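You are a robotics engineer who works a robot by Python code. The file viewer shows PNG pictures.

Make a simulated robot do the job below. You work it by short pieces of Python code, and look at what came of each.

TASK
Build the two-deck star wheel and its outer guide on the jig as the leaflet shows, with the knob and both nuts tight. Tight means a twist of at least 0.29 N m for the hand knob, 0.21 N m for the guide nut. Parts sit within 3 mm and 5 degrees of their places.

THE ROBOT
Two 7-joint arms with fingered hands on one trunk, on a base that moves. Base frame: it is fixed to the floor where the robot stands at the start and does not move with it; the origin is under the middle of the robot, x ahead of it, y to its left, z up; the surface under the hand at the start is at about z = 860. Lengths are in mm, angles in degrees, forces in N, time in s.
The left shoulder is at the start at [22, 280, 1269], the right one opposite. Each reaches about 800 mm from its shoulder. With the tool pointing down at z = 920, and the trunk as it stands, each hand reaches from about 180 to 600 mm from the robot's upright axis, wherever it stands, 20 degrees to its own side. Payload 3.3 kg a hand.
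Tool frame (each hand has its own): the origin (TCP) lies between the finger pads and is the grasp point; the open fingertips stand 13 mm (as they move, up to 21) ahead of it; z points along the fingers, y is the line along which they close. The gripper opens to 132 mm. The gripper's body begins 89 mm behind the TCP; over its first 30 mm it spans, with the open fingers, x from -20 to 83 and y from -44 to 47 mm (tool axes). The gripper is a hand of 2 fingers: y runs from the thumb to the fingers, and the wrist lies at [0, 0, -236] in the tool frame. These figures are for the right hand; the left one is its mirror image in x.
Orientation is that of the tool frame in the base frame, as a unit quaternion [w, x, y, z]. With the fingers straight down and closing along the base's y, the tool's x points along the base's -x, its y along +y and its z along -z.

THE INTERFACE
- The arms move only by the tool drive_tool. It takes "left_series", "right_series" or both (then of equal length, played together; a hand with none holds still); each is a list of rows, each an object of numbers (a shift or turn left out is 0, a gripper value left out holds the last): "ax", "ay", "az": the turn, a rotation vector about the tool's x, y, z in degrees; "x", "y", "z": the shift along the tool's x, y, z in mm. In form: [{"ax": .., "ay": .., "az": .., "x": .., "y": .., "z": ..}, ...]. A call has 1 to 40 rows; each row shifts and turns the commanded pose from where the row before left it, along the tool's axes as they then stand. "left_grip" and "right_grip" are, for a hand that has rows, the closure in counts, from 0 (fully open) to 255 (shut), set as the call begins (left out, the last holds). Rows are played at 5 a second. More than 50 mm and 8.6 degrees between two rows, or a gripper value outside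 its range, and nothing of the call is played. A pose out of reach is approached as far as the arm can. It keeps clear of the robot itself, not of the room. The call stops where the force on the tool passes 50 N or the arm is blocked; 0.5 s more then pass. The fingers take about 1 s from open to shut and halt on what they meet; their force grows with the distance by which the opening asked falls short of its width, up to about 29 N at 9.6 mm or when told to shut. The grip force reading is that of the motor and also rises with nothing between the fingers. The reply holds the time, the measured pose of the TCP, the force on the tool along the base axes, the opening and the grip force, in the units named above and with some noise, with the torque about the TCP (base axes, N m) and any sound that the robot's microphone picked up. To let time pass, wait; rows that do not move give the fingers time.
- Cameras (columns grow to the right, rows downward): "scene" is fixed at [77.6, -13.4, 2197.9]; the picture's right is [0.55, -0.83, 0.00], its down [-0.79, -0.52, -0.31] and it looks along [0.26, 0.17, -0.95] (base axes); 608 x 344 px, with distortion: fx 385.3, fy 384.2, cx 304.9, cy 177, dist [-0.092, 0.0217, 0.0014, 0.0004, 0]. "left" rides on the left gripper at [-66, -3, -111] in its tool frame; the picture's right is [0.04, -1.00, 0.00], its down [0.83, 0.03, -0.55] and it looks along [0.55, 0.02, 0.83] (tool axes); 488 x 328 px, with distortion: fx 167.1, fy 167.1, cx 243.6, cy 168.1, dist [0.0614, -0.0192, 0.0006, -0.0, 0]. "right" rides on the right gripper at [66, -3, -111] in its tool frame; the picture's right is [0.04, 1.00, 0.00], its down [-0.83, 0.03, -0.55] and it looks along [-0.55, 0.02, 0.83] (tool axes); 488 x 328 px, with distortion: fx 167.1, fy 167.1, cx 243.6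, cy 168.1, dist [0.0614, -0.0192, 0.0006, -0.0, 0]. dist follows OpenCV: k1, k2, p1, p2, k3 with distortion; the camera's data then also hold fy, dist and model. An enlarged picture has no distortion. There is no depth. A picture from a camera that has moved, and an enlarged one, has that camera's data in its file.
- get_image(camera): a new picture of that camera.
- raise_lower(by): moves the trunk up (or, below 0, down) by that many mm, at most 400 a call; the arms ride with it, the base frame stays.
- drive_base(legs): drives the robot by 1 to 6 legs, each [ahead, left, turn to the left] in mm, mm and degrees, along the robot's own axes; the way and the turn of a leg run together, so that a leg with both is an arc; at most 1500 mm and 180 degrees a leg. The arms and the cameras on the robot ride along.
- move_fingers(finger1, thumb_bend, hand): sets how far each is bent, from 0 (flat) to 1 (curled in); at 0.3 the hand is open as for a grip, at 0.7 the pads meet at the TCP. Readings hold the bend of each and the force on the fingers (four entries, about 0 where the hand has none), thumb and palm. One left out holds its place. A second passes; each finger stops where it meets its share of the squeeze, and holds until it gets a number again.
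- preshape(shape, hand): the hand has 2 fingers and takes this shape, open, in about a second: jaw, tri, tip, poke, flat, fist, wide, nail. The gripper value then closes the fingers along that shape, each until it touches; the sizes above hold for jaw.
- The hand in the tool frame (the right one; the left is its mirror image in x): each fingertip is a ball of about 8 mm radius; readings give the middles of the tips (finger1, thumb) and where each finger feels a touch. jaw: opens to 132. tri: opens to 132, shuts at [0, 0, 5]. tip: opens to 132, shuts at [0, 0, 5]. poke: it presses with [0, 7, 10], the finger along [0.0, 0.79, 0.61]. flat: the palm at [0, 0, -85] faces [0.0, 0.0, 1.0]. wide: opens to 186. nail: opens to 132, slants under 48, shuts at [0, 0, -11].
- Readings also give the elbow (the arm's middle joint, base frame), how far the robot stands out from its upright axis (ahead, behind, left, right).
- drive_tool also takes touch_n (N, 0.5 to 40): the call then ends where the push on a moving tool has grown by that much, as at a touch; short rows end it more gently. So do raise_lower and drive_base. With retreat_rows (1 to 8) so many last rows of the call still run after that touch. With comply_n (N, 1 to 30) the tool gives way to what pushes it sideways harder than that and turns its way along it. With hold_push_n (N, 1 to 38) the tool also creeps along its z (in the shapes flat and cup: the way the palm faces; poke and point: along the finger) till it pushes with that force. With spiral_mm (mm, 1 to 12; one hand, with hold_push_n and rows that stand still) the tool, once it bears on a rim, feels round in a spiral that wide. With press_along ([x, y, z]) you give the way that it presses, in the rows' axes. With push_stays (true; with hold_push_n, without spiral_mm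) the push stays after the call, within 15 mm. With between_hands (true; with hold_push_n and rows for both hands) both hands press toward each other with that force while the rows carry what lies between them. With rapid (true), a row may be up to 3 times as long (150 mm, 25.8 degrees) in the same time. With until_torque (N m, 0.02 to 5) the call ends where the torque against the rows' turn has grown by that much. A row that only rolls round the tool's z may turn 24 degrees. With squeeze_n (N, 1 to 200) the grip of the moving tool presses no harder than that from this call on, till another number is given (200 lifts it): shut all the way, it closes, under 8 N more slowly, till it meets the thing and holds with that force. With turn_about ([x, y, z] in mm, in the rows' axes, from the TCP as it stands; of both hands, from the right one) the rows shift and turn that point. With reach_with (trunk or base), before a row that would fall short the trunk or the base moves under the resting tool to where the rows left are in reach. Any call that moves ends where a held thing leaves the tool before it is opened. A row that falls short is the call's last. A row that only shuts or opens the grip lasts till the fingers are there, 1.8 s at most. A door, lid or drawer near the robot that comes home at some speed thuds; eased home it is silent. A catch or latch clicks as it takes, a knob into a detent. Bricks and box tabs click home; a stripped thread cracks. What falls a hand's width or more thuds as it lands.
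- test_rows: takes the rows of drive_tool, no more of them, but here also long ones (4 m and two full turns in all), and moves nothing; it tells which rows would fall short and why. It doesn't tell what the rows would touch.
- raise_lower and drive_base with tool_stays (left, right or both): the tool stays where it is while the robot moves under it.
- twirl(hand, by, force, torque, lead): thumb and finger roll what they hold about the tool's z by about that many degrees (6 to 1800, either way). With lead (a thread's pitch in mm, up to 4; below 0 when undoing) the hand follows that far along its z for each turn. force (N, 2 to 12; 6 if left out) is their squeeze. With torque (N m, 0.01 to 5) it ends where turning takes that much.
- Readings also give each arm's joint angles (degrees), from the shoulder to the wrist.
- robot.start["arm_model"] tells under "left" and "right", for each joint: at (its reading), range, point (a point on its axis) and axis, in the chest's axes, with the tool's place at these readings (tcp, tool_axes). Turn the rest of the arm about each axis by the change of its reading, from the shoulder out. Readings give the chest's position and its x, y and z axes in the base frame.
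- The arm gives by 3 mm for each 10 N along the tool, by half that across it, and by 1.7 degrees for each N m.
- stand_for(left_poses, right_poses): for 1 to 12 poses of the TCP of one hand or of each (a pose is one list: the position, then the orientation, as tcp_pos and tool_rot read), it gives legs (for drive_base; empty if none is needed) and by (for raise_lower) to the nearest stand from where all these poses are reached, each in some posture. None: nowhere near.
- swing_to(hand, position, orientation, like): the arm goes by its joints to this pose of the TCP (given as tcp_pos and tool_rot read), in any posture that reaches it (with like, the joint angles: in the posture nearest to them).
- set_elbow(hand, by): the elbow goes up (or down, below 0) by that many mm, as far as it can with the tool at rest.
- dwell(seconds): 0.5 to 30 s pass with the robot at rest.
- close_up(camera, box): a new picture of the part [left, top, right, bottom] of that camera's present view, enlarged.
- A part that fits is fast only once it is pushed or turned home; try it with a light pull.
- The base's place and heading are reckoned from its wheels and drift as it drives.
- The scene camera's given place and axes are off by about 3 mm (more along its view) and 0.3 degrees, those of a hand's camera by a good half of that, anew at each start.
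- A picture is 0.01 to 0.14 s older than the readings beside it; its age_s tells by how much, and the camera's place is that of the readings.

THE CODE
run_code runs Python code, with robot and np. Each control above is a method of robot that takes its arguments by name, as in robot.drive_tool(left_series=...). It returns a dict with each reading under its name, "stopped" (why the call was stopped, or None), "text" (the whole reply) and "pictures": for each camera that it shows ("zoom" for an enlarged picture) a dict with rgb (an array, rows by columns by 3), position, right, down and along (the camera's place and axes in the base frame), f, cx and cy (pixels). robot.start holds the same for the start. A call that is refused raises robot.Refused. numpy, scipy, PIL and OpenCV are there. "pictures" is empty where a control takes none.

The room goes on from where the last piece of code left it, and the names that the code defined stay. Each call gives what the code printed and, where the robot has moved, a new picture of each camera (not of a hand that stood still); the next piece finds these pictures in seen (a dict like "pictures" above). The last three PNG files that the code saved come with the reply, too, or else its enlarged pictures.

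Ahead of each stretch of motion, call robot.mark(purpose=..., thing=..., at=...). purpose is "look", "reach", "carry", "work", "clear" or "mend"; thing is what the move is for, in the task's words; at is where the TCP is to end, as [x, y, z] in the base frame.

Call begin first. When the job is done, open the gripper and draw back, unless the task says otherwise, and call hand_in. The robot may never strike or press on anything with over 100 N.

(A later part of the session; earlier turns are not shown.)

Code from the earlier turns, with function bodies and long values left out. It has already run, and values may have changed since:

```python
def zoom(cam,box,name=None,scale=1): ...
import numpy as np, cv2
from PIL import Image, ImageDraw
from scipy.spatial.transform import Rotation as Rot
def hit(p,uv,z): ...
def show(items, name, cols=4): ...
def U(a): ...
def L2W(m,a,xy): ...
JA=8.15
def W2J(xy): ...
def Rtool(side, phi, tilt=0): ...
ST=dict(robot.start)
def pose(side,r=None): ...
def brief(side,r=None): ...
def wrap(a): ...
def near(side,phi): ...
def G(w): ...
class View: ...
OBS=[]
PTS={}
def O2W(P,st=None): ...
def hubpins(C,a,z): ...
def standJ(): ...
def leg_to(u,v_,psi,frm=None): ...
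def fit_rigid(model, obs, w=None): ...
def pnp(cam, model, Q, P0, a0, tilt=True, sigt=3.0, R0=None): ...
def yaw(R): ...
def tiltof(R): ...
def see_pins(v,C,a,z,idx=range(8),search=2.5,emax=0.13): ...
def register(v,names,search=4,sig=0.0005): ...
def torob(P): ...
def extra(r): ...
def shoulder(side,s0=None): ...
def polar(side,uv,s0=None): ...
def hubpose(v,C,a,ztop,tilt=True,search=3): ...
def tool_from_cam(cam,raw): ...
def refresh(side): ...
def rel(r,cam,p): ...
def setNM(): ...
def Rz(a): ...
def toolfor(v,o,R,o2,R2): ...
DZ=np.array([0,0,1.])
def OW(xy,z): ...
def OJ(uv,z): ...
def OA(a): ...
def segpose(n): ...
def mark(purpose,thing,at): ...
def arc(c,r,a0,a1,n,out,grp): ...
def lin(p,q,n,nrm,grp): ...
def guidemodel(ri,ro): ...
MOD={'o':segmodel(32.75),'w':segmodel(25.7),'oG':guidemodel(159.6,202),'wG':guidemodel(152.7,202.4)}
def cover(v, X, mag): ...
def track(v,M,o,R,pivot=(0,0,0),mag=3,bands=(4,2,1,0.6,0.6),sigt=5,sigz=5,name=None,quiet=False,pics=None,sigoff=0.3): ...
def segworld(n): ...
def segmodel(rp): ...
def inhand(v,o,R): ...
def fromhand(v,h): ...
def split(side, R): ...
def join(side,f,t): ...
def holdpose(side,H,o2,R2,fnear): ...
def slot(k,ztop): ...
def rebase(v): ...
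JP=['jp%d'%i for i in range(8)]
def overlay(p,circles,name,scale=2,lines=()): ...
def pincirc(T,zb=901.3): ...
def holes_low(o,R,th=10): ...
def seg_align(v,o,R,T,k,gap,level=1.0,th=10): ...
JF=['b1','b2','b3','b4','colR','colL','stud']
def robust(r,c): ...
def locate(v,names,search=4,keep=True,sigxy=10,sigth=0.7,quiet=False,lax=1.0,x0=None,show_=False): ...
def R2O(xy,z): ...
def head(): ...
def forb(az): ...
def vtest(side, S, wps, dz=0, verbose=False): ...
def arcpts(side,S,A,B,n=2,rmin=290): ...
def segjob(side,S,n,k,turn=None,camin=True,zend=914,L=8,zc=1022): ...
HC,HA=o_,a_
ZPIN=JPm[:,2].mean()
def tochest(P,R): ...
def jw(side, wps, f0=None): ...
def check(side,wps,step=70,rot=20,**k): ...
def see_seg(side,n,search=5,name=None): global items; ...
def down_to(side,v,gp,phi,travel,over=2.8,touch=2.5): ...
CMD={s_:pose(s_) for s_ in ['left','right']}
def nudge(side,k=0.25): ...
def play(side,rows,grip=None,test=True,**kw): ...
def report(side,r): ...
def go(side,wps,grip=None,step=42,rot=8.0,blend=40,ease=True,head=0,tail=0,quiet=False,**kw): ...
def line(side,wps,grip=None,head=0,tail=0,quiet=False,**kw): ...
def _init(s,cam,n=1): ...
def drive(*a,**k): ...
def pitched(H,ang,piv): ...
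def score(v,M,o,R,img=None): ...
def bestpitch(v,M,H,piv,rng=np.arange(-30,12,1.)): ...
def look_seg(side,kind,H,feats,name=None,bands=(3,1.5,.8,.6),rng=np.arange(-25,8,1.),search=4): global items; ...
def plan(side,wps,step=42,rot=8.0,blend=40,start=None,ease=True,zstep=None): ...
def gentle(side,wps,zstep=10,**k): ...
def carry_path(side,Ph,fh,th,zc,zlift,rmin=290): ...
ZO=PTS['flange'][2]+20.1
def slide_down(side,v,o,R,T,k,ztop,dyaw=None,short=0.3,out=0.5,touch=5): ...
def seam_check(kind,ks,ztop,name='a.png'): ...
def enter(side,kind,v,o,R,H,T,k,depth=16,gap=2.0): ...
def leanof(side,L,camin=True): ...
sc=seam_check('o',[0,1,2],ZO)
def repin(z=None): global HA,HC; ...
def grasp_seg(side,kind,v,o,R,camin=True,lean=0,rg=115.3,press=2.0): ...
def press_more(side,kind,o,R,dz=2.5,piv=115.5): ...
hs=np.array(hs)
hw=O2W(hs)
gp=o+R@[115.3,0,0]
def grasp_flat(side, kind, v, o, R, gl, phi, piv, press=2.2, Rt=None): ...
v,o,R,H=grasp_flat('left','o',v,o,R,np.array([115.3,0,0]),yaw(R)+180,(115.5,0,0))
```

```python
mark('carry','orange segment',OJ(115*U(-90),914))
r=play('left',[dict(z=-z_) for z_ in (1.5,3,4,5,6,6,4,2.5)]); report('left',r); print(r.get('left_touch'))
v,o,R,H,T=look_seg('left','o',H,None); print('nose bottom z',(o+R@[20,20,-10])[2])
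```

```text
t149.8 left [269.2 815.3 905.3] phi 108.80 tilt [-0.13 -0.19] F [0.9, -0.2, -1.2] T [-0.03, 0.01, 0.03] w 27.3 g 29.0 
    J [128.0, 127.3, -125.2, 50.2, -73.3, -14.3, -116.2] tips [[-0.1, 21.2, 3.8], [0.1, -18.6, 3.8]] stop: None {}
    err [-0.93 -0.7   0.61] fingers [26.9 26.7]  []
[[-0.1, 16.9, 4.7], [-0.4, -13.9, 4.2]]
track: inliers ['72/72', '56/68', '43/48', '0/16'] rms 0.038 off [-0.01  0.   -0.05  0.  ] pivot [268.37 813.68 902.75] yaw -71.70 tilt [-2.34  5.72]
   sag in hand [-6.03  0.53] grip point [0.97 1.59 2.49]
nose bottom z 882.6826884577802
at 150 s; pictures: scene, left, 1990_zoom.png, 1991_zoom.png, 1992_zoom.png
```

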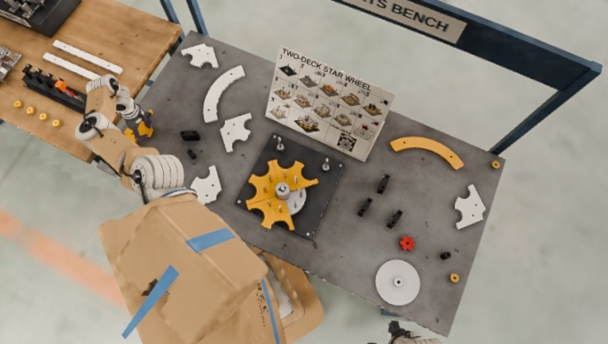

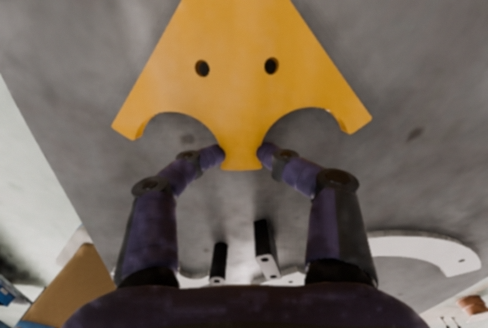

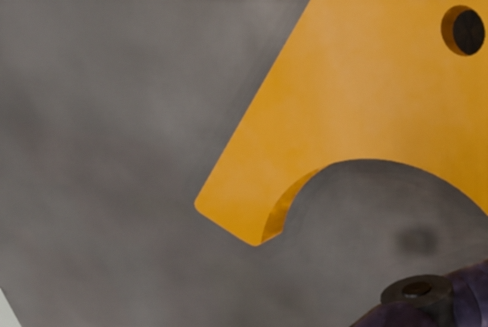

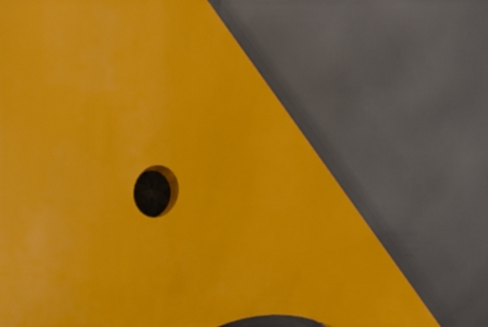

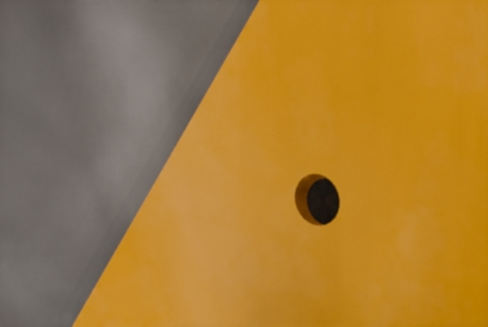

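```python
f0=split('left',CMD['left'][1])[0]
Hs=pitched(H,-6,(115.5,0,-2))
Ph,fh,th=holdpose('left',Hs,*slot(3,ZPIN+10+32),f0); print(Ph,fh,th,f0)
P,Rt=CMD['left']; A=W2J(O2W(P)); B=W2J(O2W(Ph)); ap=arcpts('left',standJ(),A,B,rmin=285); print(ap)
wps=[(np.r_[P[:2],950],f0),(OJ(ap[0][0],1010),f0+(fh-f0)*.4,th*.4),(OJ(ap[1][0],1050),f0+(fh-f0)*.8,th*.8),(np.r_[Ph[:2],1050],fh,th),(Ph,fh,th)]
print(check('left',wps+[(Ph-99*DZ,fh,th*1.3)]))
r=gentle('left',wps,zstep=20,step=42,tail=1)
v,o,R,H,T=look_seg('left','o',H,JF+JP,name='a.png',rng=np.arange(-35,2,1.)); _=seg_align(v,o,R,T,3,3.0)
```

```text
[ 360.07  132.52 1014.59] 97.16711671255527 [ -0.49 -12.03] 108.76202186544427
[(array([ 65.3 , 301.62]), np.float64(0.3333333333333333)), (array([ 73.34, 107.14]), np.float64(0.6666666666666666))]
(True, 'every row is in reach', 13)
t155.7 left [ 356.8  131.5 1012.2] phi 96.97 tilt [-1.86 11.99] F [-0.1, 0.1, -1.6] T [-0.03, 0.0, -0.01] w 27.0 g 28.9 
    J [97.4, -1.2, -121.2, 82.2, -70.5, 17.2, 26.2] tips [[-0.1, 21.2, 3.8], [-0.3, -17.2, 3.8]] stop: None {}
    err [-3.27 -1.02 -2.39] fingers [26.5 26.1]  []
track: inliers ['71/72', '53/68', '43/48', '7/16'] rms 0.055 off [-0.08 -0.01  0.06  0.01] pivot [ 355.84  130.62 1009.88] yaw -83.57 tilt [-0.08 -0.38]
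   sag in hand [-11.86   0.51] grip point [1.1  1.14 2.31]
located b2:0.12 b3:0.07 colR:0.05 jp0:0.19 jp5:0.22 shift [-3.15  0.62 -0.5   0.   -0.06 -0.32]
holes - pins [[0.41, -2.05, 30.75], [0.39, -2.01, 30.79]] turn -0.05
at 156 s; pictures: scene, left, a.png
```

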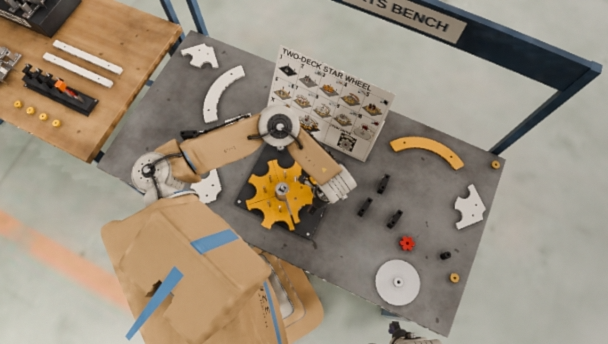

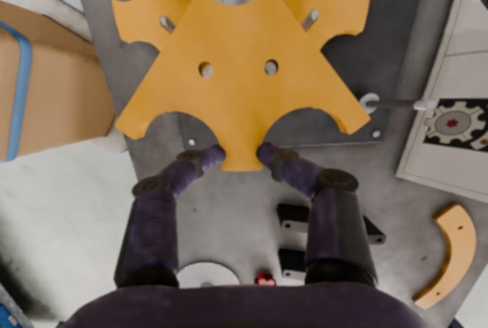

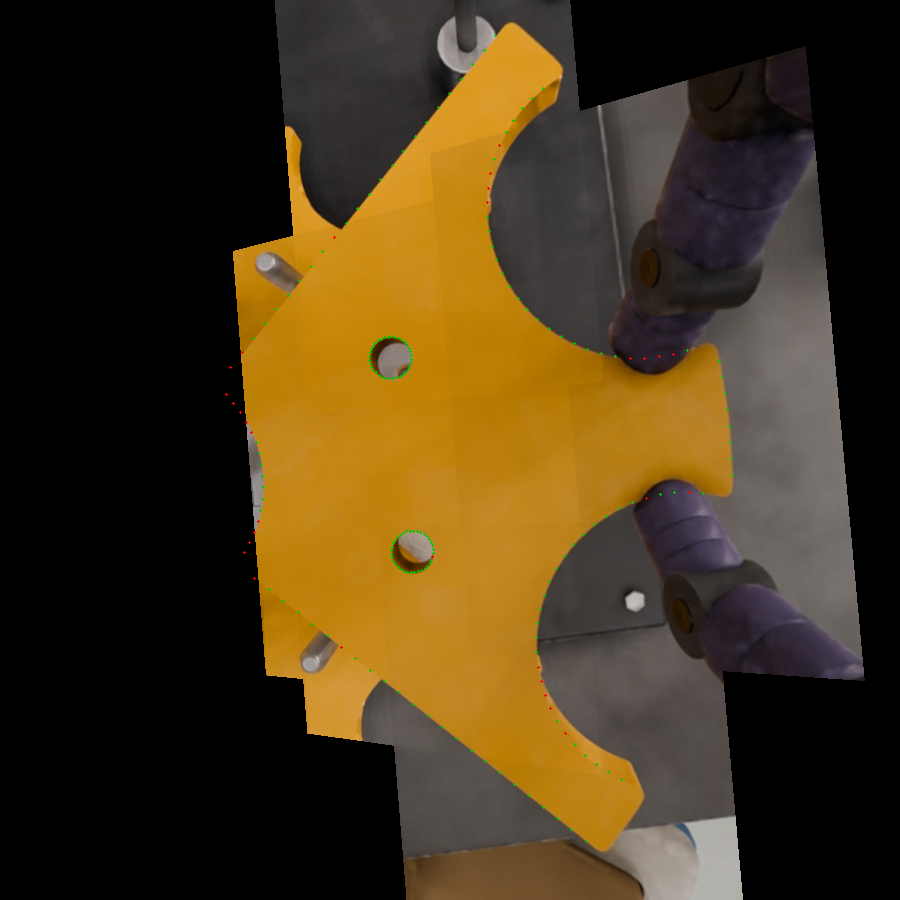

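```python
def seg_align(v,o,R,T,k,gap,level=1.0,th=10,pitch=None):
    hl=holes_low(o,R,th); pn=np.array([T(PTS['jp%d'%(2*k)]),T(PTS['jp%d'%(2*k+1)])])
    ang=lambda A:np.degrees(np.arctan2((A[1]-A[0])[1],(A[1]-A[0])[0])); da=wrap(ang(pn)-ang(hl))
    w=np.cross(R[:,2],DZ); D=Rz(da)@Rot.from_rotvec(w/np.linalg.norm(w)*np.arcsin(np.linalg.norm(w))*level).as_matrix()
    if pitch is not None: D=Rz(yaw(R)+da)@Rot.from_euler('y',-pitch,degrees=True).as_matrix()@R.T
    print('holes - pins',(hl-pn).round(2).tolist(),'turn %.2f'%da,'nose-down %.1f'%np.degrees(np.arcsin(R[2,0])))
    return pn.mean(0)+gap*DZ+D@(v.P-hl.mean(0)),D@v.R,(hl-pn).mean(0)
def edges(o2,a,s_): n=U(135*s_); return L2W(o2,a,np.array([28*U(45*s_)-.5*n,130*U(45*s_)-.5*n]))
def gaps(o2,a,NB):
    out=[]
    for s_,(on,an) in NB.items():
        e=edges(o2,a,s_); f=edges(on,an,-s_); out+=list((f-e)@U(a+135*s_))
    return np.array(out)
def nb_from(sc,k,HC_,HA_):
    m_,t_=sc[k]; mid=L2W(HC_,HA_+90*k,m_+[58.26,0]); a=HA_+90*k+t_; return mid-58.26*U(a),a
HCo,HAo=HC-[-0.33,-0.27],HA+0.51
NB={1:nb_from(sc,0,HCo,HAo),-1:nb_from(sc,2,HCo,HAo)}
print('gaps at nominal',gaps(HC,HA+270,NB))
def bestfit(NB,k):
    best=None
    for dr in np.arange(-.6,.61,.1):
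        for dt in np.arange(-.6,.61,.1):
            for da in np.arange(-.8,.81,.1):
                if max(np.hypot(dr+s_*21.2*np.radians(da),dt) for s_ in(1,-1))>0.6: continue
                a=HA+90*k+da; o2=L2W(HC,HA+90*k,np.array([58.26+dr,dt]))-58.26*U(a); g_=gaps(o2,a,NB); sc_=min(g_.min(),1.0)-0.2*np.hypot(dr,dt)-0.1*abs(da)
                if best is None or sc_>best[0]: best=(sc_,dr,dt,da,g_)
    print('best',np.round(best[1:4],2),best[4]); return best[1:4]
bestfit(NB,3)
P1,R1,_=seg_align(v,o,R,T,3,3.5,pitch=3.5)
r=line('left',[(P1+8*DZ,R1,3),(P1,R1,2)],tail=1)
v,o,R,H,T=look_seg('left','o',H,JF+JP,rng=np.arange(-10,4,1.)); _=seg_align(v,o,R,T,3,3.0)
```

```text
gaps at nominal [0.77 0.51 1.46 1.42]
best [ 0.2 -0.2 -0.2] [1.01 1.1  1.51 1.11]
holes - pins [[0.41, -2.05, 30.75], [0.39, -2.01, 30.79]] turn -0.05 nose-down -0.4
t156.9 left [354.5 132.7 986.4] phi 97.03 tilt [-1.66  8.48] F [0.0, -0.9, -1.1] T [-0.05, 0.01, 0.0] w 27.0 g 29.0 
    J [94.3, 2.2, -121.3, 85.8, -66.5, 10.9, 27.5] tips [[-0.1, 21.2, 3.8], [-0.3, -17.2, 3.8]] stop: None {}
    err [-1.88 -1.61 -2.48] fingers [26.6 26.2]  []
track: inliers ['72/72', '56/68', '45/48', '7/16'] rms 0.042 off [-0.02  0.01 -0.01  0.02] pivot [353.12 131.71 984.41] yaw -83.58 tilt [-0.35  3.85]
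   sag in hand [-12.58   0.51] grip point [1.04 1.14 2.24]
located b2:0.03 b3:0.06 colR:0.07 shift [-2.88 -0.86 -0.73 -0.01 -0.01 -0.36]
holes - pins [[-2.5, -0.33, 1.37], [-2.51, -0.29, 1.3]] turn -0.07 nose-down 3.9
at 157 s; pictures: scene, left, 2027_zoom.png, 2028_zoom.png, 2029_zoom.png
```

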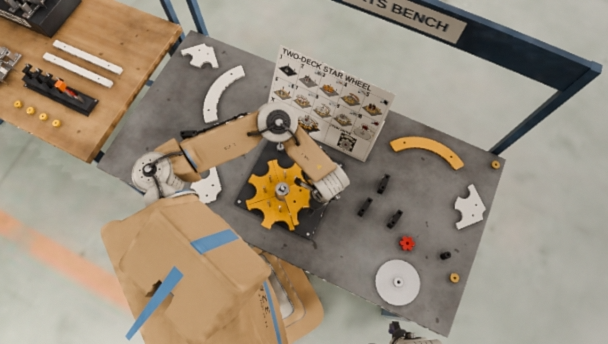

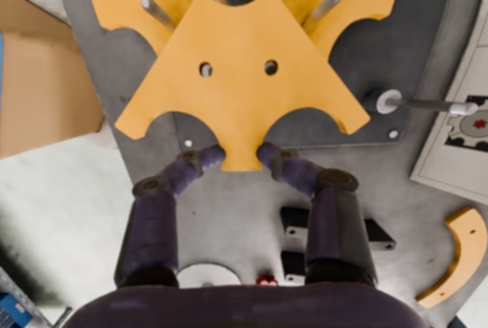

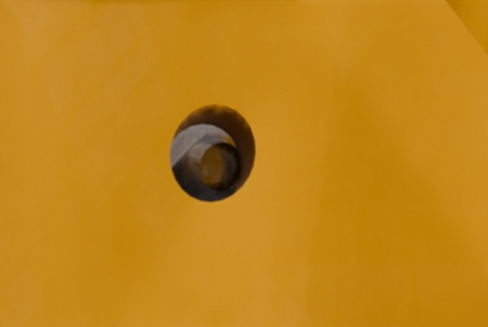

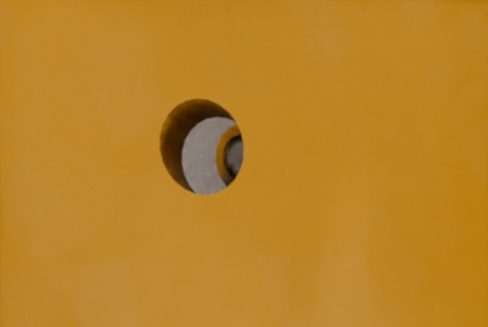

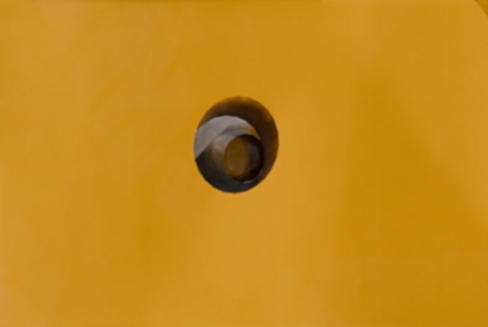

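```python
nudge.__defaults__=(0.75,); nudge('left',0.8)
v,o,R,H,T,d_=enter('left','o',v,o,R,H,T,3,gap=1.5)
if d_[2]<-9:
    r=slide_down('left',v,o,R,T,3,ZO,short=0,dyaw=wrap(HA+270-0.2+v.dyaw-yaw(R)))
    v,o,R,H,T=look_seg('left','o',H,JF+JP,rng=np.arange(-6,16,1.),name='a.png'); _=seg_align(v,o,R,T,3,3.0); print(o-T(np.r_[HC,ZO]))
```

```text
holes - pins [[-2.5, -0.33, 1.37], [-2.51, -0.29, 1.3]] turn -0.07 nose-down 3.9
t158.8 left [355.  134.1 969.7] phi 96.94 tilt [-1.65  8.48] F [0.6, -0.1, -0.3] T [-0.01, 0.0, -0.04] w 27.0 g 29.0 
    J [92.0, 1.4, -122.5, 83.4, -65.3, 9.8, 26.3] tips [[-0.1, 21.2, 3.8], [-0.3, -17.2, 3.8]] stop: None {}
    err [-1.66  1.53 -1.24] fingers [26.3 27.1]  []
track: inliers ['68/72', '58/68', '41/48', '0/16'] rms 0.047 off [-0.    0.01 -0.01  0.  ] pivot [354.64 132.57 967.81] yaw -84.31 tilt [ 0.07 -0.08]
   sag in hand [-8.57  0.58] grip point [1.2  0.98 2.23]
located b2:0.09 b3:0.05 colR:0.08 jp6:0.02 jp7:0.06 shift [-2.57  0.48 -0.65 -0.1  -0.04 -0.36]
holes - pins [[-0.67, 0.33, -11.3], [-0.63, -0.15, -11.37]] turn 0.65 nose-down -0.1
down 57.2 shift [ 1.37 -0.6 ] turn 0.45
t161.8 left [355.7 133.8 913.7] phi 96.84 tilt [-1.98  8.62] F [0.3, 0.3, 0.1] T [0.0, -0.02, 0.03] w 27.0 g 28.6 
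    J [83.9, -1.5, -126.6, 73.5, -61.0, 7.6, 21.8] tips [[-0.1, 21.2, 3.8], [0.1, -18.9, 4.1]] stop: None {}
    err [-1.21  0.87  0.73] fingers [26.6 26.3]  []
track: inliers ['29/72', '58/68', '42/48', '5/16'] rms 0.071 off [ 0.37 -0.01  0.   -0.02] pivot [354.93 132.08 911.31] yaw -83.78 tilt [0.15 0.21]
   sag in hand [-9.03  0.68] grip point [1.32 1.13 2.23]
located b2:0.40 b3:0.10 colR:0.02 jp6:0.24 jp7:0.06 shift [-2.81 -0.26 -0.61 -0.02  0.11 -0.48]
holes - pins [[-0.88, 0.22, -68.23], [-0.88, 0.21, -68.28]] turn 0.01 nose-down 0.2
[-0.73  0.27  0.29]
at 162 s; pictures: scene, left, a.png
```

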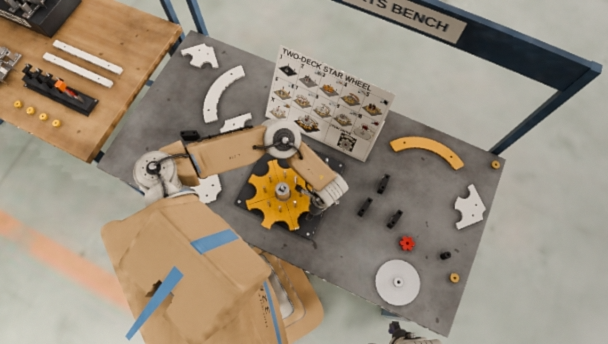

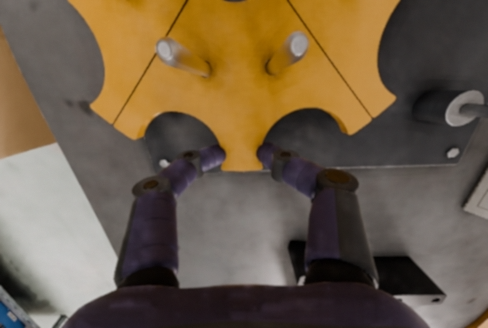

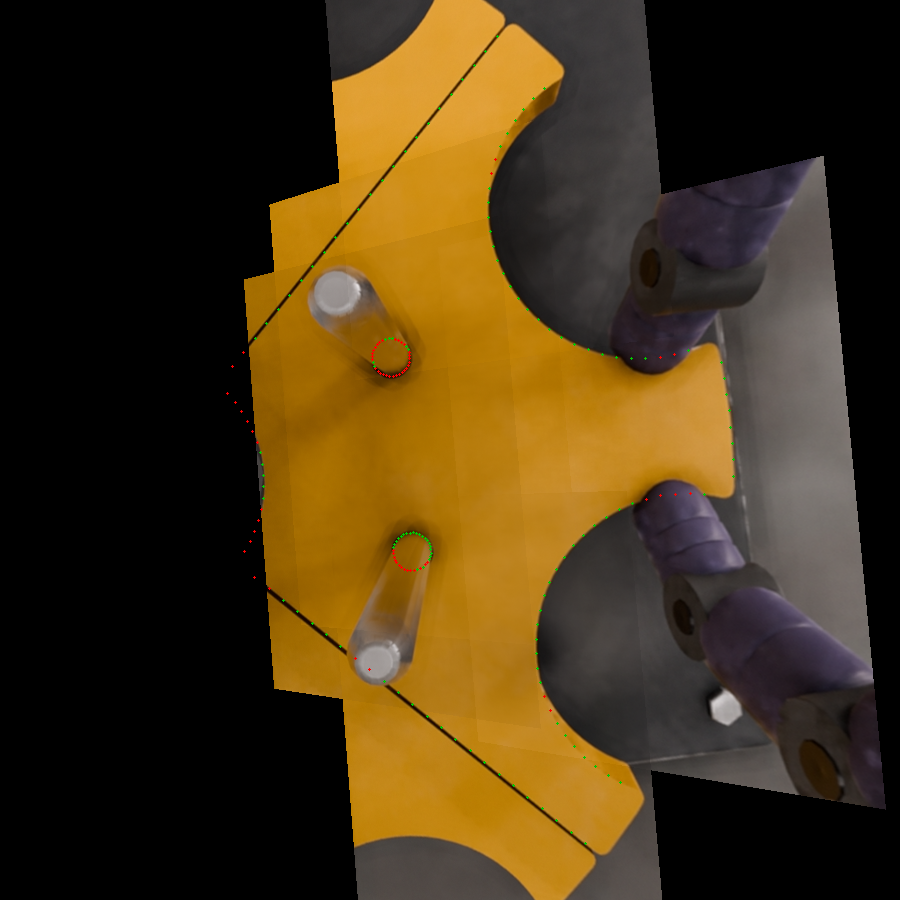

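```python
P,Rt=CMD['left']; f0,t0=split('left',Rt); park=R2O((330,300),1050)
mark('clear','orange segment',park)
r=go('left',[(P+40*DZ,f0,t0*.8),(P+135*DZ,f0,t0*.2),(park,f0+35)],grip=G(46),head=2)
vr=View('right'); p=vr.fix(zoom('right',[210,70,330,200],'b.png',2))
repin(); sc=seam_check('o',[0,1,2,3],ZO)
def guidejob(side,S,n,zend,camdir):
    m,a=segpose(n); rm=180.8 if n=='oG' else 177.6; g_=W2J(m+(rm-157.6)*U(a)); f=a-JA+camdir; t=wrap(JA-a); e=np.array([rm,0])
    return [(g_,905,f,0),(g_,871,f,0),(g_,960,f,0)]+[(q,1020,f+t*s_,0) for q,s_ in arcpts(side,S,g_,e)]+[(e,1020,f+t,0),(e,zend,f+t,0)]
for S in [(-345,-300,80),(-345,-290,72),(-350,-290,76)]:
    for dz in [0,-40]: print(S,dz,vtest('right',S,guidejob('right',S,'oG',912,-90),dz=dz))
```

```text
t165.4 left [ 406.3  288.6 1047.8] phi 132.20 tilt [ 0.48 -0.34] F [-0.1, -0.1, 0.0] T [0.0, 0.01, -0.03] w 46.5 g 0.0 
    J [105.1, 44.4, -119.5, 119.4, -68.3, -0.3, 51.7] tips [[0.5, 30.8, 6.0], [-0.9, -31.7, 3.5]] stop: None {}
    err [ 0.77  2.28 -2.2 ] fingers [0. 0.]  []
pins [0, 2, 3, 4, 5, 6, 7] [-0.05 -0.06] turn 0.06 [0.03 0.17 0.19 0.16 0.07 0.18 0.09]
o 0 radial,tangential [-0.34  0.35] turn -0.14
o 1 radial,tangential [ 0.9 -0.2] turn 0.01
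o 2 radial,tangential [ 0.04 -0.45] turn 0.71
o 3 radial,tangential [-0.59 -0.39] turn -0.30
(-345, -300, 80) 0 ('ok', [41, 41, 41, 25, 5, -15, -15], [(490, -89), (409, -26)])
(-345, -300, 80) -40 ('NO(pre 6 of 18) row 14, 18 (row 14: joint 5 at its end (1 is at the shoulder); short by 7.0 mm and 0.0 degrees; anoth', [41, 41, 41, 25, 5, -15, -15], [(490, -89), (409, -26)])
(-345, -290, 72) 0 ('ok', [40, 40, 40, 24, 4, -14, -14], [(493, -77), (436, -17)])
(-345, -290, 72) -40 ('NO(pre 6 of 18) row 13, 17, 18 (row 13: joint 5 at its end (1 is at the shoulder); short by 51.0 mm and 1.0 degrees; ', [40, 40, 40, 24, 4, -14, -14], [(493, -77), (436, -17)])
(-350, -290, 76) 0 ('ok', [41, 41, 41, 25, 5, -14, -14], [(496, -83), (421, -23)])
(-350, -290, 76) -40 ('NO(pre 6 of 18) row 14, 18 (row 14: joint 5 at its end (1 is at the shoulder); short by 51.0 mm and 1.0 degrees; anot', [41, 41, 41, 25, 5, -14, -14], [(496, -83), (421, -23)])
at 165 s; pictures: scene, left, b.png, a.png
```

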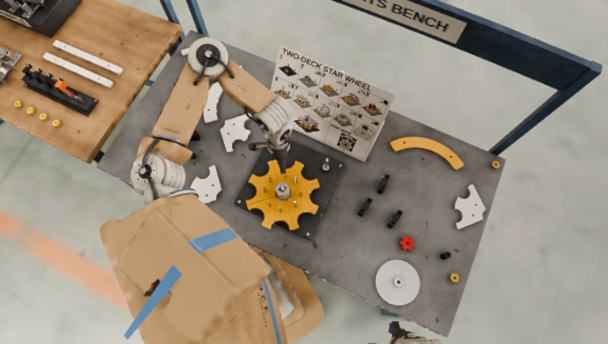

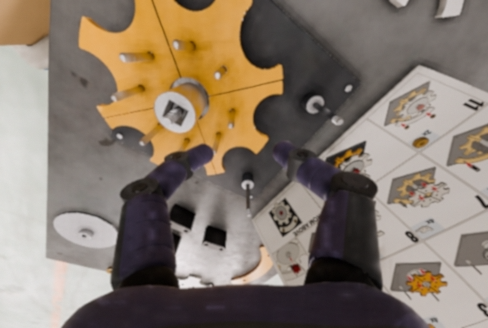

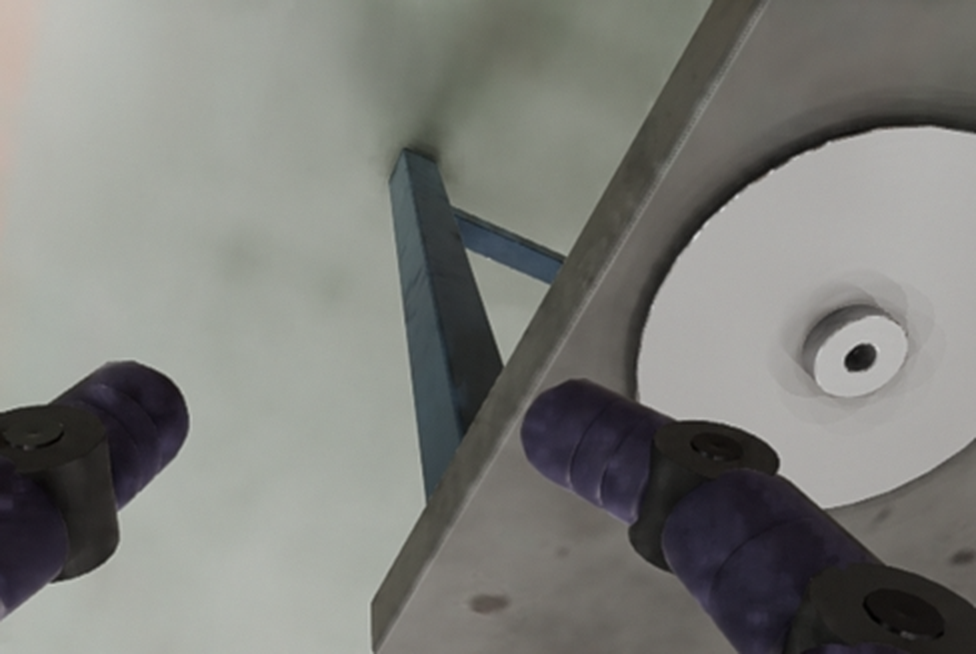

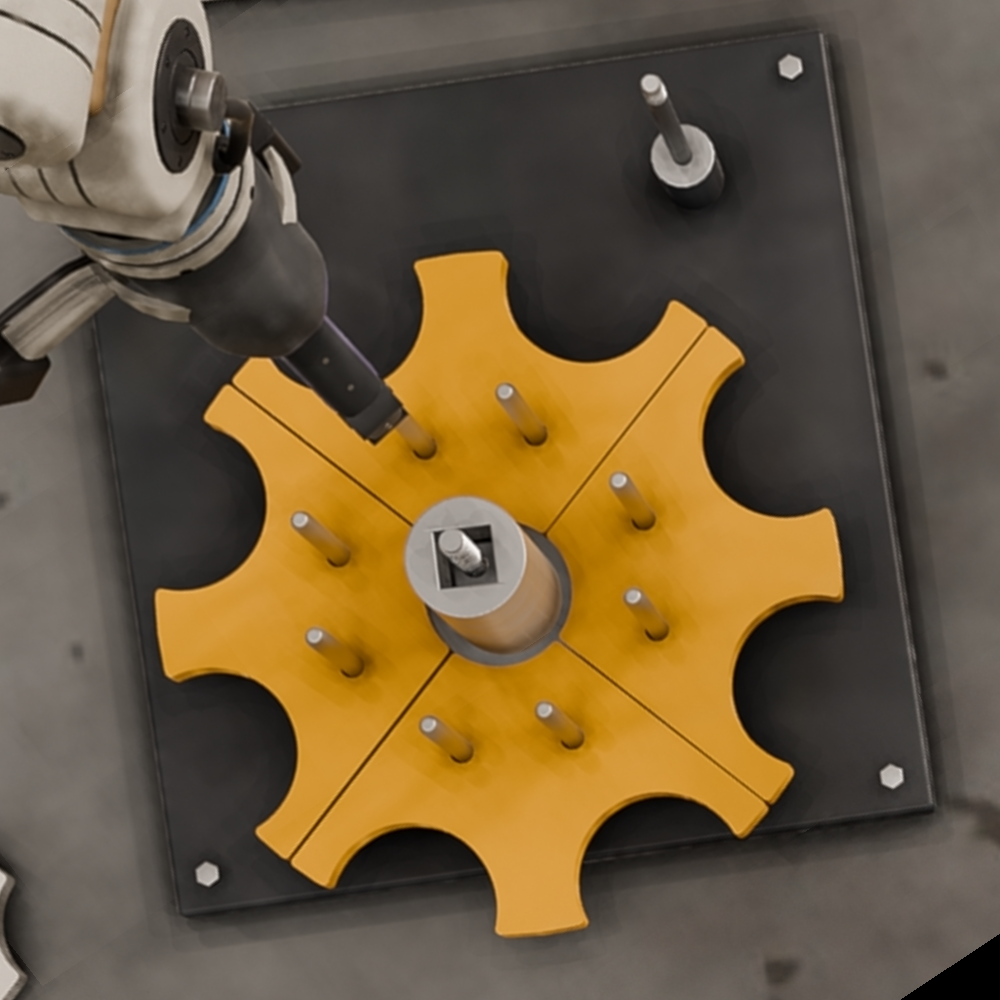

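```python
import inspect
names=['drive','go','gentle','line','check','jw','vtest','guidejob','arcpts','carry_path','locate','rebase','track','grasp_flat','press_more','Rtool','split','join','near','leanof','toolfor','play','report']
r=robot.get_image(camera='scene'); Image.fromarray(r['pictures']['scene']['rgb']).resize((1216,688),Image.LANCZOS).save('s.png')
print(standJ())
```

```text
[-378.84  -21.83  -35.5 ]
at 165 s; pictures: s.png
```

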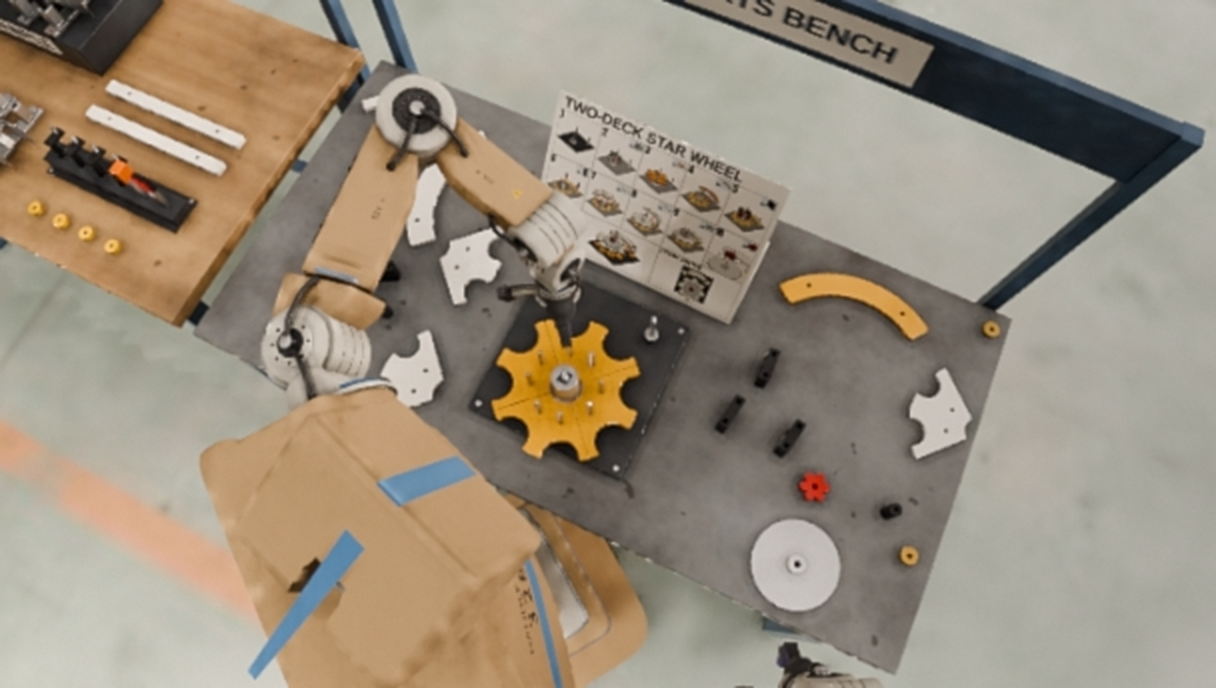

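```python
m,a=segpose('oG'); gW=m+(180.8-157.6)*U(a)
mark('reach','orange guide',OW(gW,875))
r=drive((-345,-298,79))
items=[]; v=View('right'); print(v.P, W2J(O2W(v.P)))
T,dy=locate(v,JF+JP,search=12,keep=False,sigxy=20,sigth=2); show(items[:16],'a.png',cols=6)
```

```text
legs [[ -84.22 -319.65  114.5 ]]
stand [-344.72 -299.44   81.4 ] None t 170.7 [380.0, 308.0, 538.0, 563.0] ['cut short: leg 1']
[ 388.05  228.92 1051.25] [ 38.92 -23.77]
located b3:0.10 colR:0.10 colL:0.02 b1:0.22 stud:0.16 jp0:0.03 jp1:0.16 jp3:0.19 jp4:0.07 jp5:0.16 jp7:0.07 shift [-11.12   4.96   0.67  -0.01  -0.02   1.28]
at 171 s; pictures: scene, right, left
```

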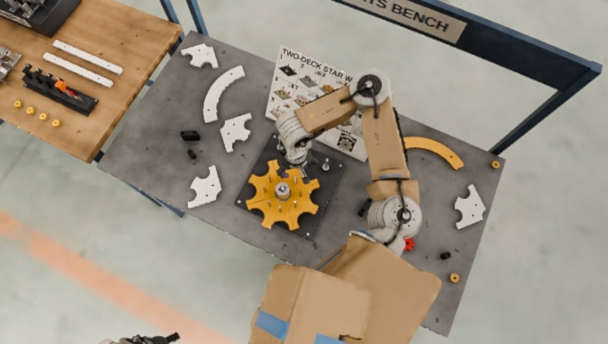

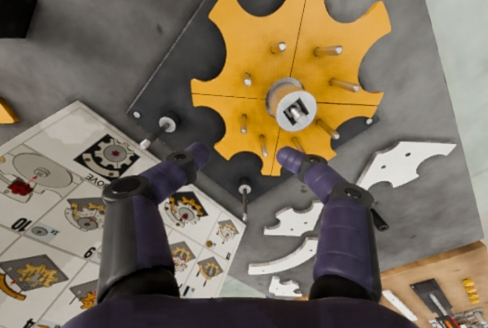

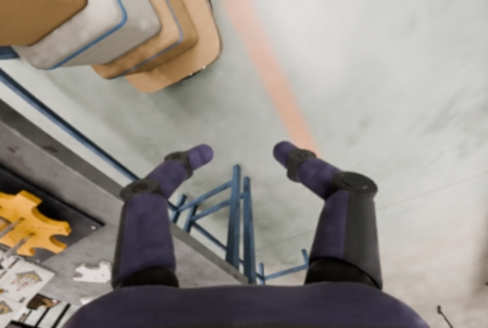

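```python
print(r['text']); rebase(v); print(standJ())
```

```text
t: 170.7
left_tcp_pos: [-248.0, 239.1, 1049.2]
left_tool_rot: [-0.004, 0.826, 0.563, 0.002]
left_force: [0.0, 0.7, -0.3]
left_torque: [0.01, 0.01, 0.0]
left_gripper_width: 46.5
left_grip_force: 0.0
left_shape: jaw
left_bend: [0.56, 0.55]
left_finger forces: [0.0, 0.1, 0.0, 0.1, 0.1, 0.1]
left_fingertips: [[0.5, 30.8, 6.0], [-0.9, -31.7, 3.5]]
left_joint angles: [105.1, 44.6, -119.5, 119.4, -68.3, -0.3, 51.6]
left_elbow: [-419.1, 152.5, 1427.4]
right_tcp_pos: [388.8, 229.0, 1050.8]
right_tool_rot: [0.0, -0.457, 0.89, -0.001]
right_force: [-0.6, -0.3, -0.1]
right_torque: [0.02, 0.0, 0.0]
right_gripper_width: 51.9
right_grip_force: 0.1
right_shape: jaw
right_bend: [0.55, 0.54]
right_finger forces: [0.1, 0.0, 0.0, 0.1, 0.0, 0.0]
right_fingertips: [[0.0, 32.7, 5.0], [0.9, -34.0, 3.8]]
right_joint angles: [103.5, 51.5, -116.2, 117.6, -72.4, 0.1, 98.9]
right_elbow: [544.3, 116.6, 1419.4]
trunk travel left (down, up): [-666.0, 95.0]
robot x, y, heading: [45.4, -96.3, 89.2]
stands out: [380.0, 308.0, 538.0, 563.0]
chest position: [46.9, -91.0, 1383.7]
chest axes: [[0.0158, 0.9999, -0.0048], [-0.9999, 0.0158, 0.0], [0.0001, 0.0048, 1.0]]
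cut short: leg 1
[-340.62 -297.44   80.12]
at 171 s; pictures: none, as the robot has not moved
```

```python
sv=View('scene')
def rayJ(p,px):
    A=hit(p,np.array(px,float),861.4); B=hit(p,np.array(px,float),1100.); return np.r_[W2J(A[:2]),A[2]],np.r_[W2J(B[:2]),B[2]]
for nm,px in [('BR',(365,161)),('TR',(394.5,94.5)),('TL',(280.5,45.5))]:
    print(nm,rayJ(sv.p,px))
A,B=rayJ(sv.p,(394.5,94.5)); vb=rayJ(sv.p,(365,161))[0][1]; t=(vb-A[1])/(B[1]-A[1]); print('top right',A+(B-A)*t)
print(split('right',pose('right')[1]), 'phi jig',split('right',pose('right')[1])[0]-OA(JA))
m,a=segpose('oG'); gJ=W2J(m+(180.8-157.6)*U(a)+6*U(a-90)); fj=a-JA-90; print(gJ,fj,polar('right',gJ,standJ()))
wps=jw('right',[((150,-230),1030,fj-15,0),((300,-350),975,fj-3,0),(gJ,930,fj,0),(gJ,906,fj,0),(gJ,870,fj,0)])
print([w[1] for w in wps]); print(check('right',wps))
```

```text
BR (array([ 254.76, -210.21,  861.4 ]), array([ 155.36, -212.25, 1100.  ]))
TR (array([ 569.2 , -208.62,  861.4 ]), array([ 413.68, -210.93, 1100.  ]))
TL (array([583.5, 306.2, 861.4]), array([ 425.42,  212.  , 1100.  ]))
top right [ 461.99 -210.21 1025.88]
(np.float64(-125.62643569864173), array([0.12, 0.03])) phi jig -134.70709218215742
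[ 419.63 -410.06] -82.65300913028474 (488, -90)
[np.float64(-88.57235264676905), np.float64(-76.57235264676905), np.float64(-73.57235264676905), np.float64(-73.57235264676905), np.float64(-73.57235264676905)]
(True, 'every row is in reach', 9)
at 171 s; pictures: scene
```

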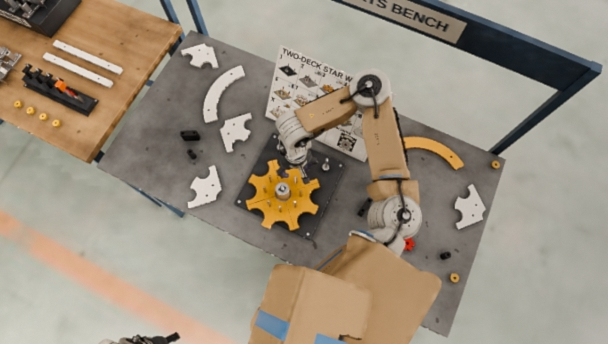

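```python
wps=jw('right',[((215,-215),1030,fj-25,0),((370,-362),975,fj-3,0),(gJ,935,fj,0),(gJ,906,fj,0)])
print(check('right',wps+[(wps[-1][0]-38*DZ,wps[-1][1])]))
mark('reach','orange guide',wps[-1][0]-32*DZ)
r=go('right',wps,grip=G(62))
v,o,R=see_seg('right','oG',search=8,name='a.png'); show(items,'b.png')
```

```text
(True, 'every row is in reach', 9)
t174.9 right [816.  -87.9 902.3] phi -73.65 tilt [0.14 0.18] F [-0.4, 0.6, 0.1] T [0.0, -0.01, 0.02] w 62.5 g 0.1 
    J [15.9, 80.3, -125.6, 36.4, 26.1, 40.5, 6.3] tips [[-0.6, 38.9, 4.9], [-0.3, -40.3, 3.9]] stop: None {}
    err [ 2.11 -0.38 -3.7 ] fingers [0. 0.]  []
located oGa:0.01 oGb:0.01 shift [ 0.37  0.64 -0.4  -0.01 -0.   -0.01]
track: inliers ['72/72', '63/70', '10/20', '55/70'] rms 0.060 off [-0.19 -0.19 -0.43 -0.07] pivot [811.86 -81.44 870.9 ] yaw 16.41 tilt [-0.19 -0.06]
at 175 s; pictures: scene, right, a.png, b.png
```

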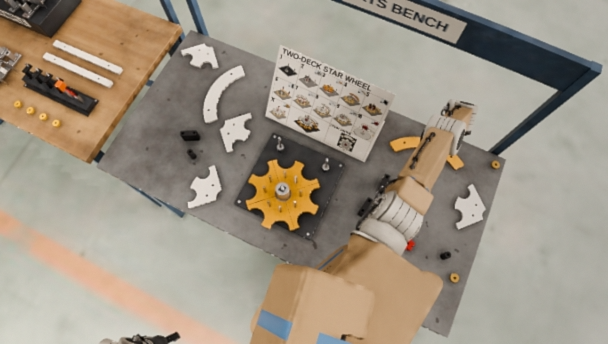

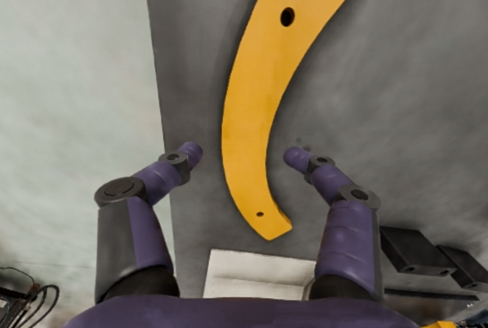

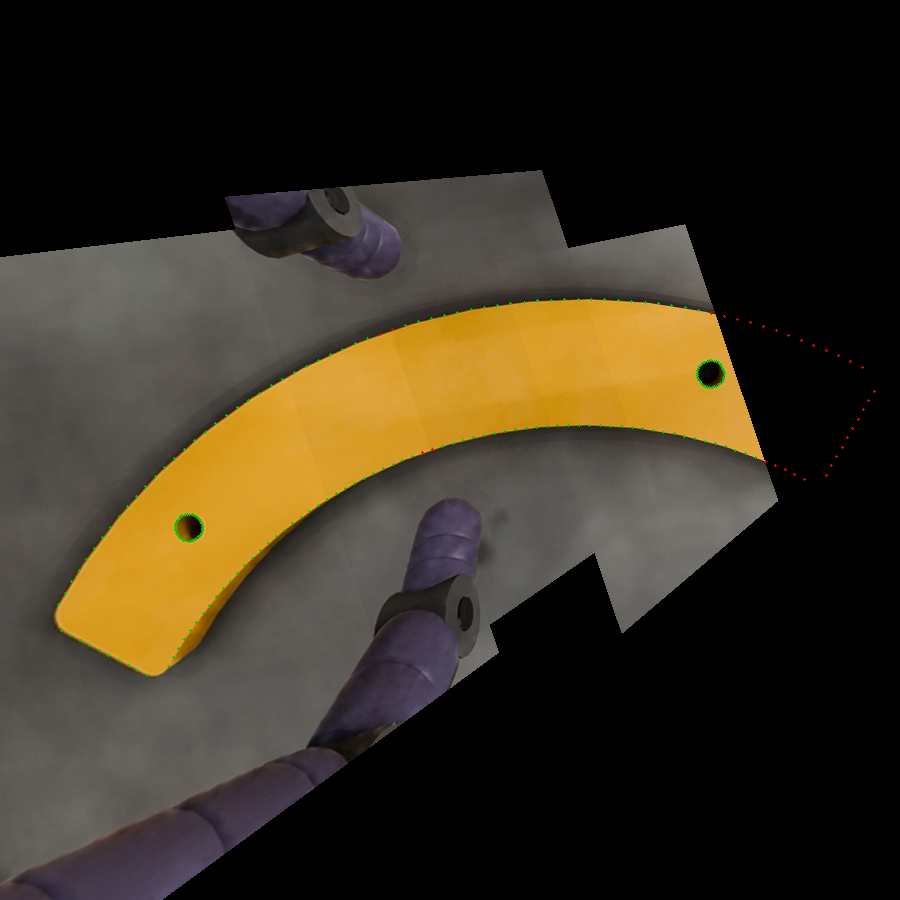

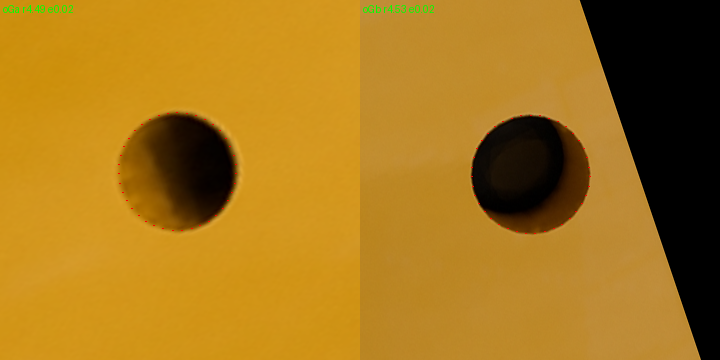

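```python
print([k for k in PTS if 'post' in k or 'col' in k],[PTS[k] for k in PTS if 'post' in k or 'col' in k])
da=-2.8; gl=np.r_[180.8*U(da),0]
print(CMD['right'][0]-v.P)
v,o,R,H=grasp_flat('right','oG',v,o,R,gl,yaw(R)+da-90,(180,0,0))
```

```text
['colR', 'postR', 'colL'] [array([513.93, 180.86, 901.19]), array([513.93, 180.87, 978.83]), array([488.32, 360.87, 901.19])]
[-0.42  0.17  0.99]
t177.4 right [814.6 -89.  874.8] phi -76.19 tilt [-0.16 -0.02] F [0.1, -0.3, 2.7] T [0.0, 0.03, 0.04] w 62.7 g 0.0 
    J [-1.7, 70.2, -101.8, 18.9, 19.9, 49.2, 4.7] tips [[-0.6, 38.9, 4.9], [-0.3, -40.3, 3.9]] stop: stopped in row 9 (right hand): the force on the tool changed by as much as was asked; the commanded pose now lies on the row's line, as far along as the tool got {}
    err [0. 0. 0.] fingers [1.5 0. ]  []
track: inliers ['57/72', '61/70', '10/20', '54/70'] rms 0.062 off [-0.17 -0.21 -0.35 -0.08] pivot [811.14 -81.64 871.75] yaw 16.52 tilt [-0.27 -0.1 ]
grip point in tool [0.18 0.45 2.95]
t179.8 right [816.2 -91.6 873. ] phi -76.19 tilt [-0.16 -0.02] F [0.7, 0.0, 1.1] T [-0.05, 0.06, -0.03] w 37.3 g 28.7 
    J [-1.5, 70.4, -102.5, 19.6, 20.4, 48.5, 5.2] tips [[0.7, 27.6, 4.5], [-0.2, -22.9, 3.0]] stop: None {}
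    err [ 1.78 -1.93 -1.18] fingers [28.7 27.8] [0.16, 0.04, 1.61] []
[[0.3, 23.3, 5.4], [0.1, -17.5, 4.9]]
track: inliers ['62/72', '60/70', '10/20', '52/70'] rms 0.066 off [-0.19 -0.2  -0.31 -0.12] pivot [809.5  -83.98 871.32] yaw 16.28 tilt [-0.58 -0.13]
grip point [0.23 2.91 1.91]
at 180 s; pictures: scene, right, 2144_zoom.png, 2145_zoom.png, 2146_zoom.png
```

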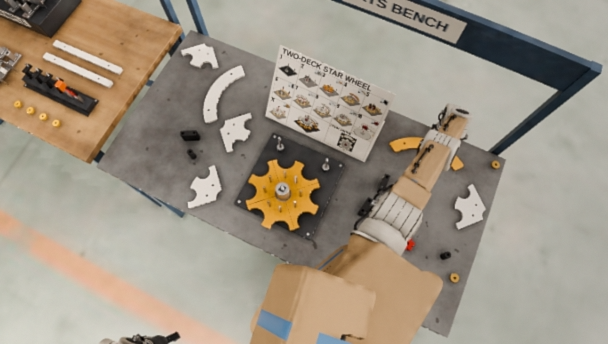

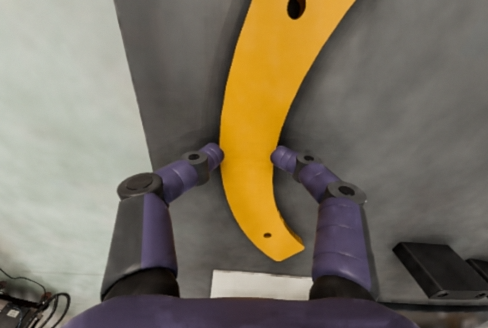

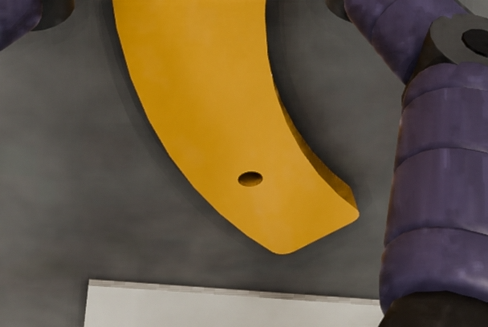

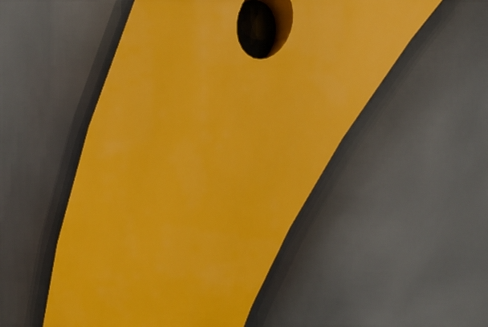

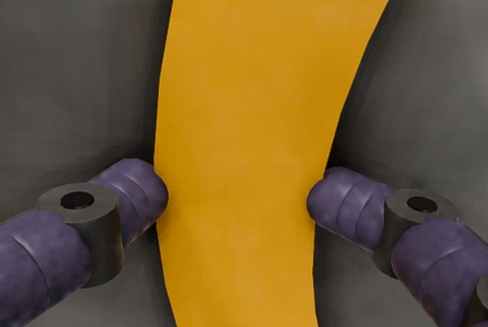

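```python
mark('carry','orange guide',OJ((180.8,0),914))
Pc,Rc=CMD['right']
r=line('right',[(Pc+4*DZ,Rc,1),(Pc+14*DZ,Rc,1),(Pc+30*DZ,Rc,1),(Pc+40*DZ,Rc,1)])
v=View('right'); o,R=track(v,MOD['oG'],*fromhand(v,H),pivot=(180,0,0),bands=(8,5,3,1.5,.6),sigt=10,name='a.png'); H=inhand(v,o,R); print('grip',H[0]+H[1]@gl,np.degrees(np.arcsin(H[1][:2,2])))
```

```text
t181.1 right [813.7 -91.1 912. ] phi -76.35 tilt [-0.16 -0.02] F [0.4, 0.0, -1.4] T [0.0, -0.02, -0.01] w 37.3 g 29.4 
    J [28.8, 83.1, -138.1, 41.7, 25.0, 39.0, 7.2] tips [[0.7, 27.6, 4.5], [-0.2, -22.9, 3.0]] stop: None {}
    err [-1.39 -0.15 -1.47] fingers [27.2 27.2]  []
track: inliers ['57/72', '56/70', '10/20', '52/70'] rms 0.068 off [-0.18 -0.22 -0.25 -0.19] pivot [807.97 -83.42 909.82] yaw 16.23 tilt [-1.67  1.52]
grip [-0.05  2.88  1.87] [-1.86  1.37]
at 181 s; pictures: scene, right, a.png
```

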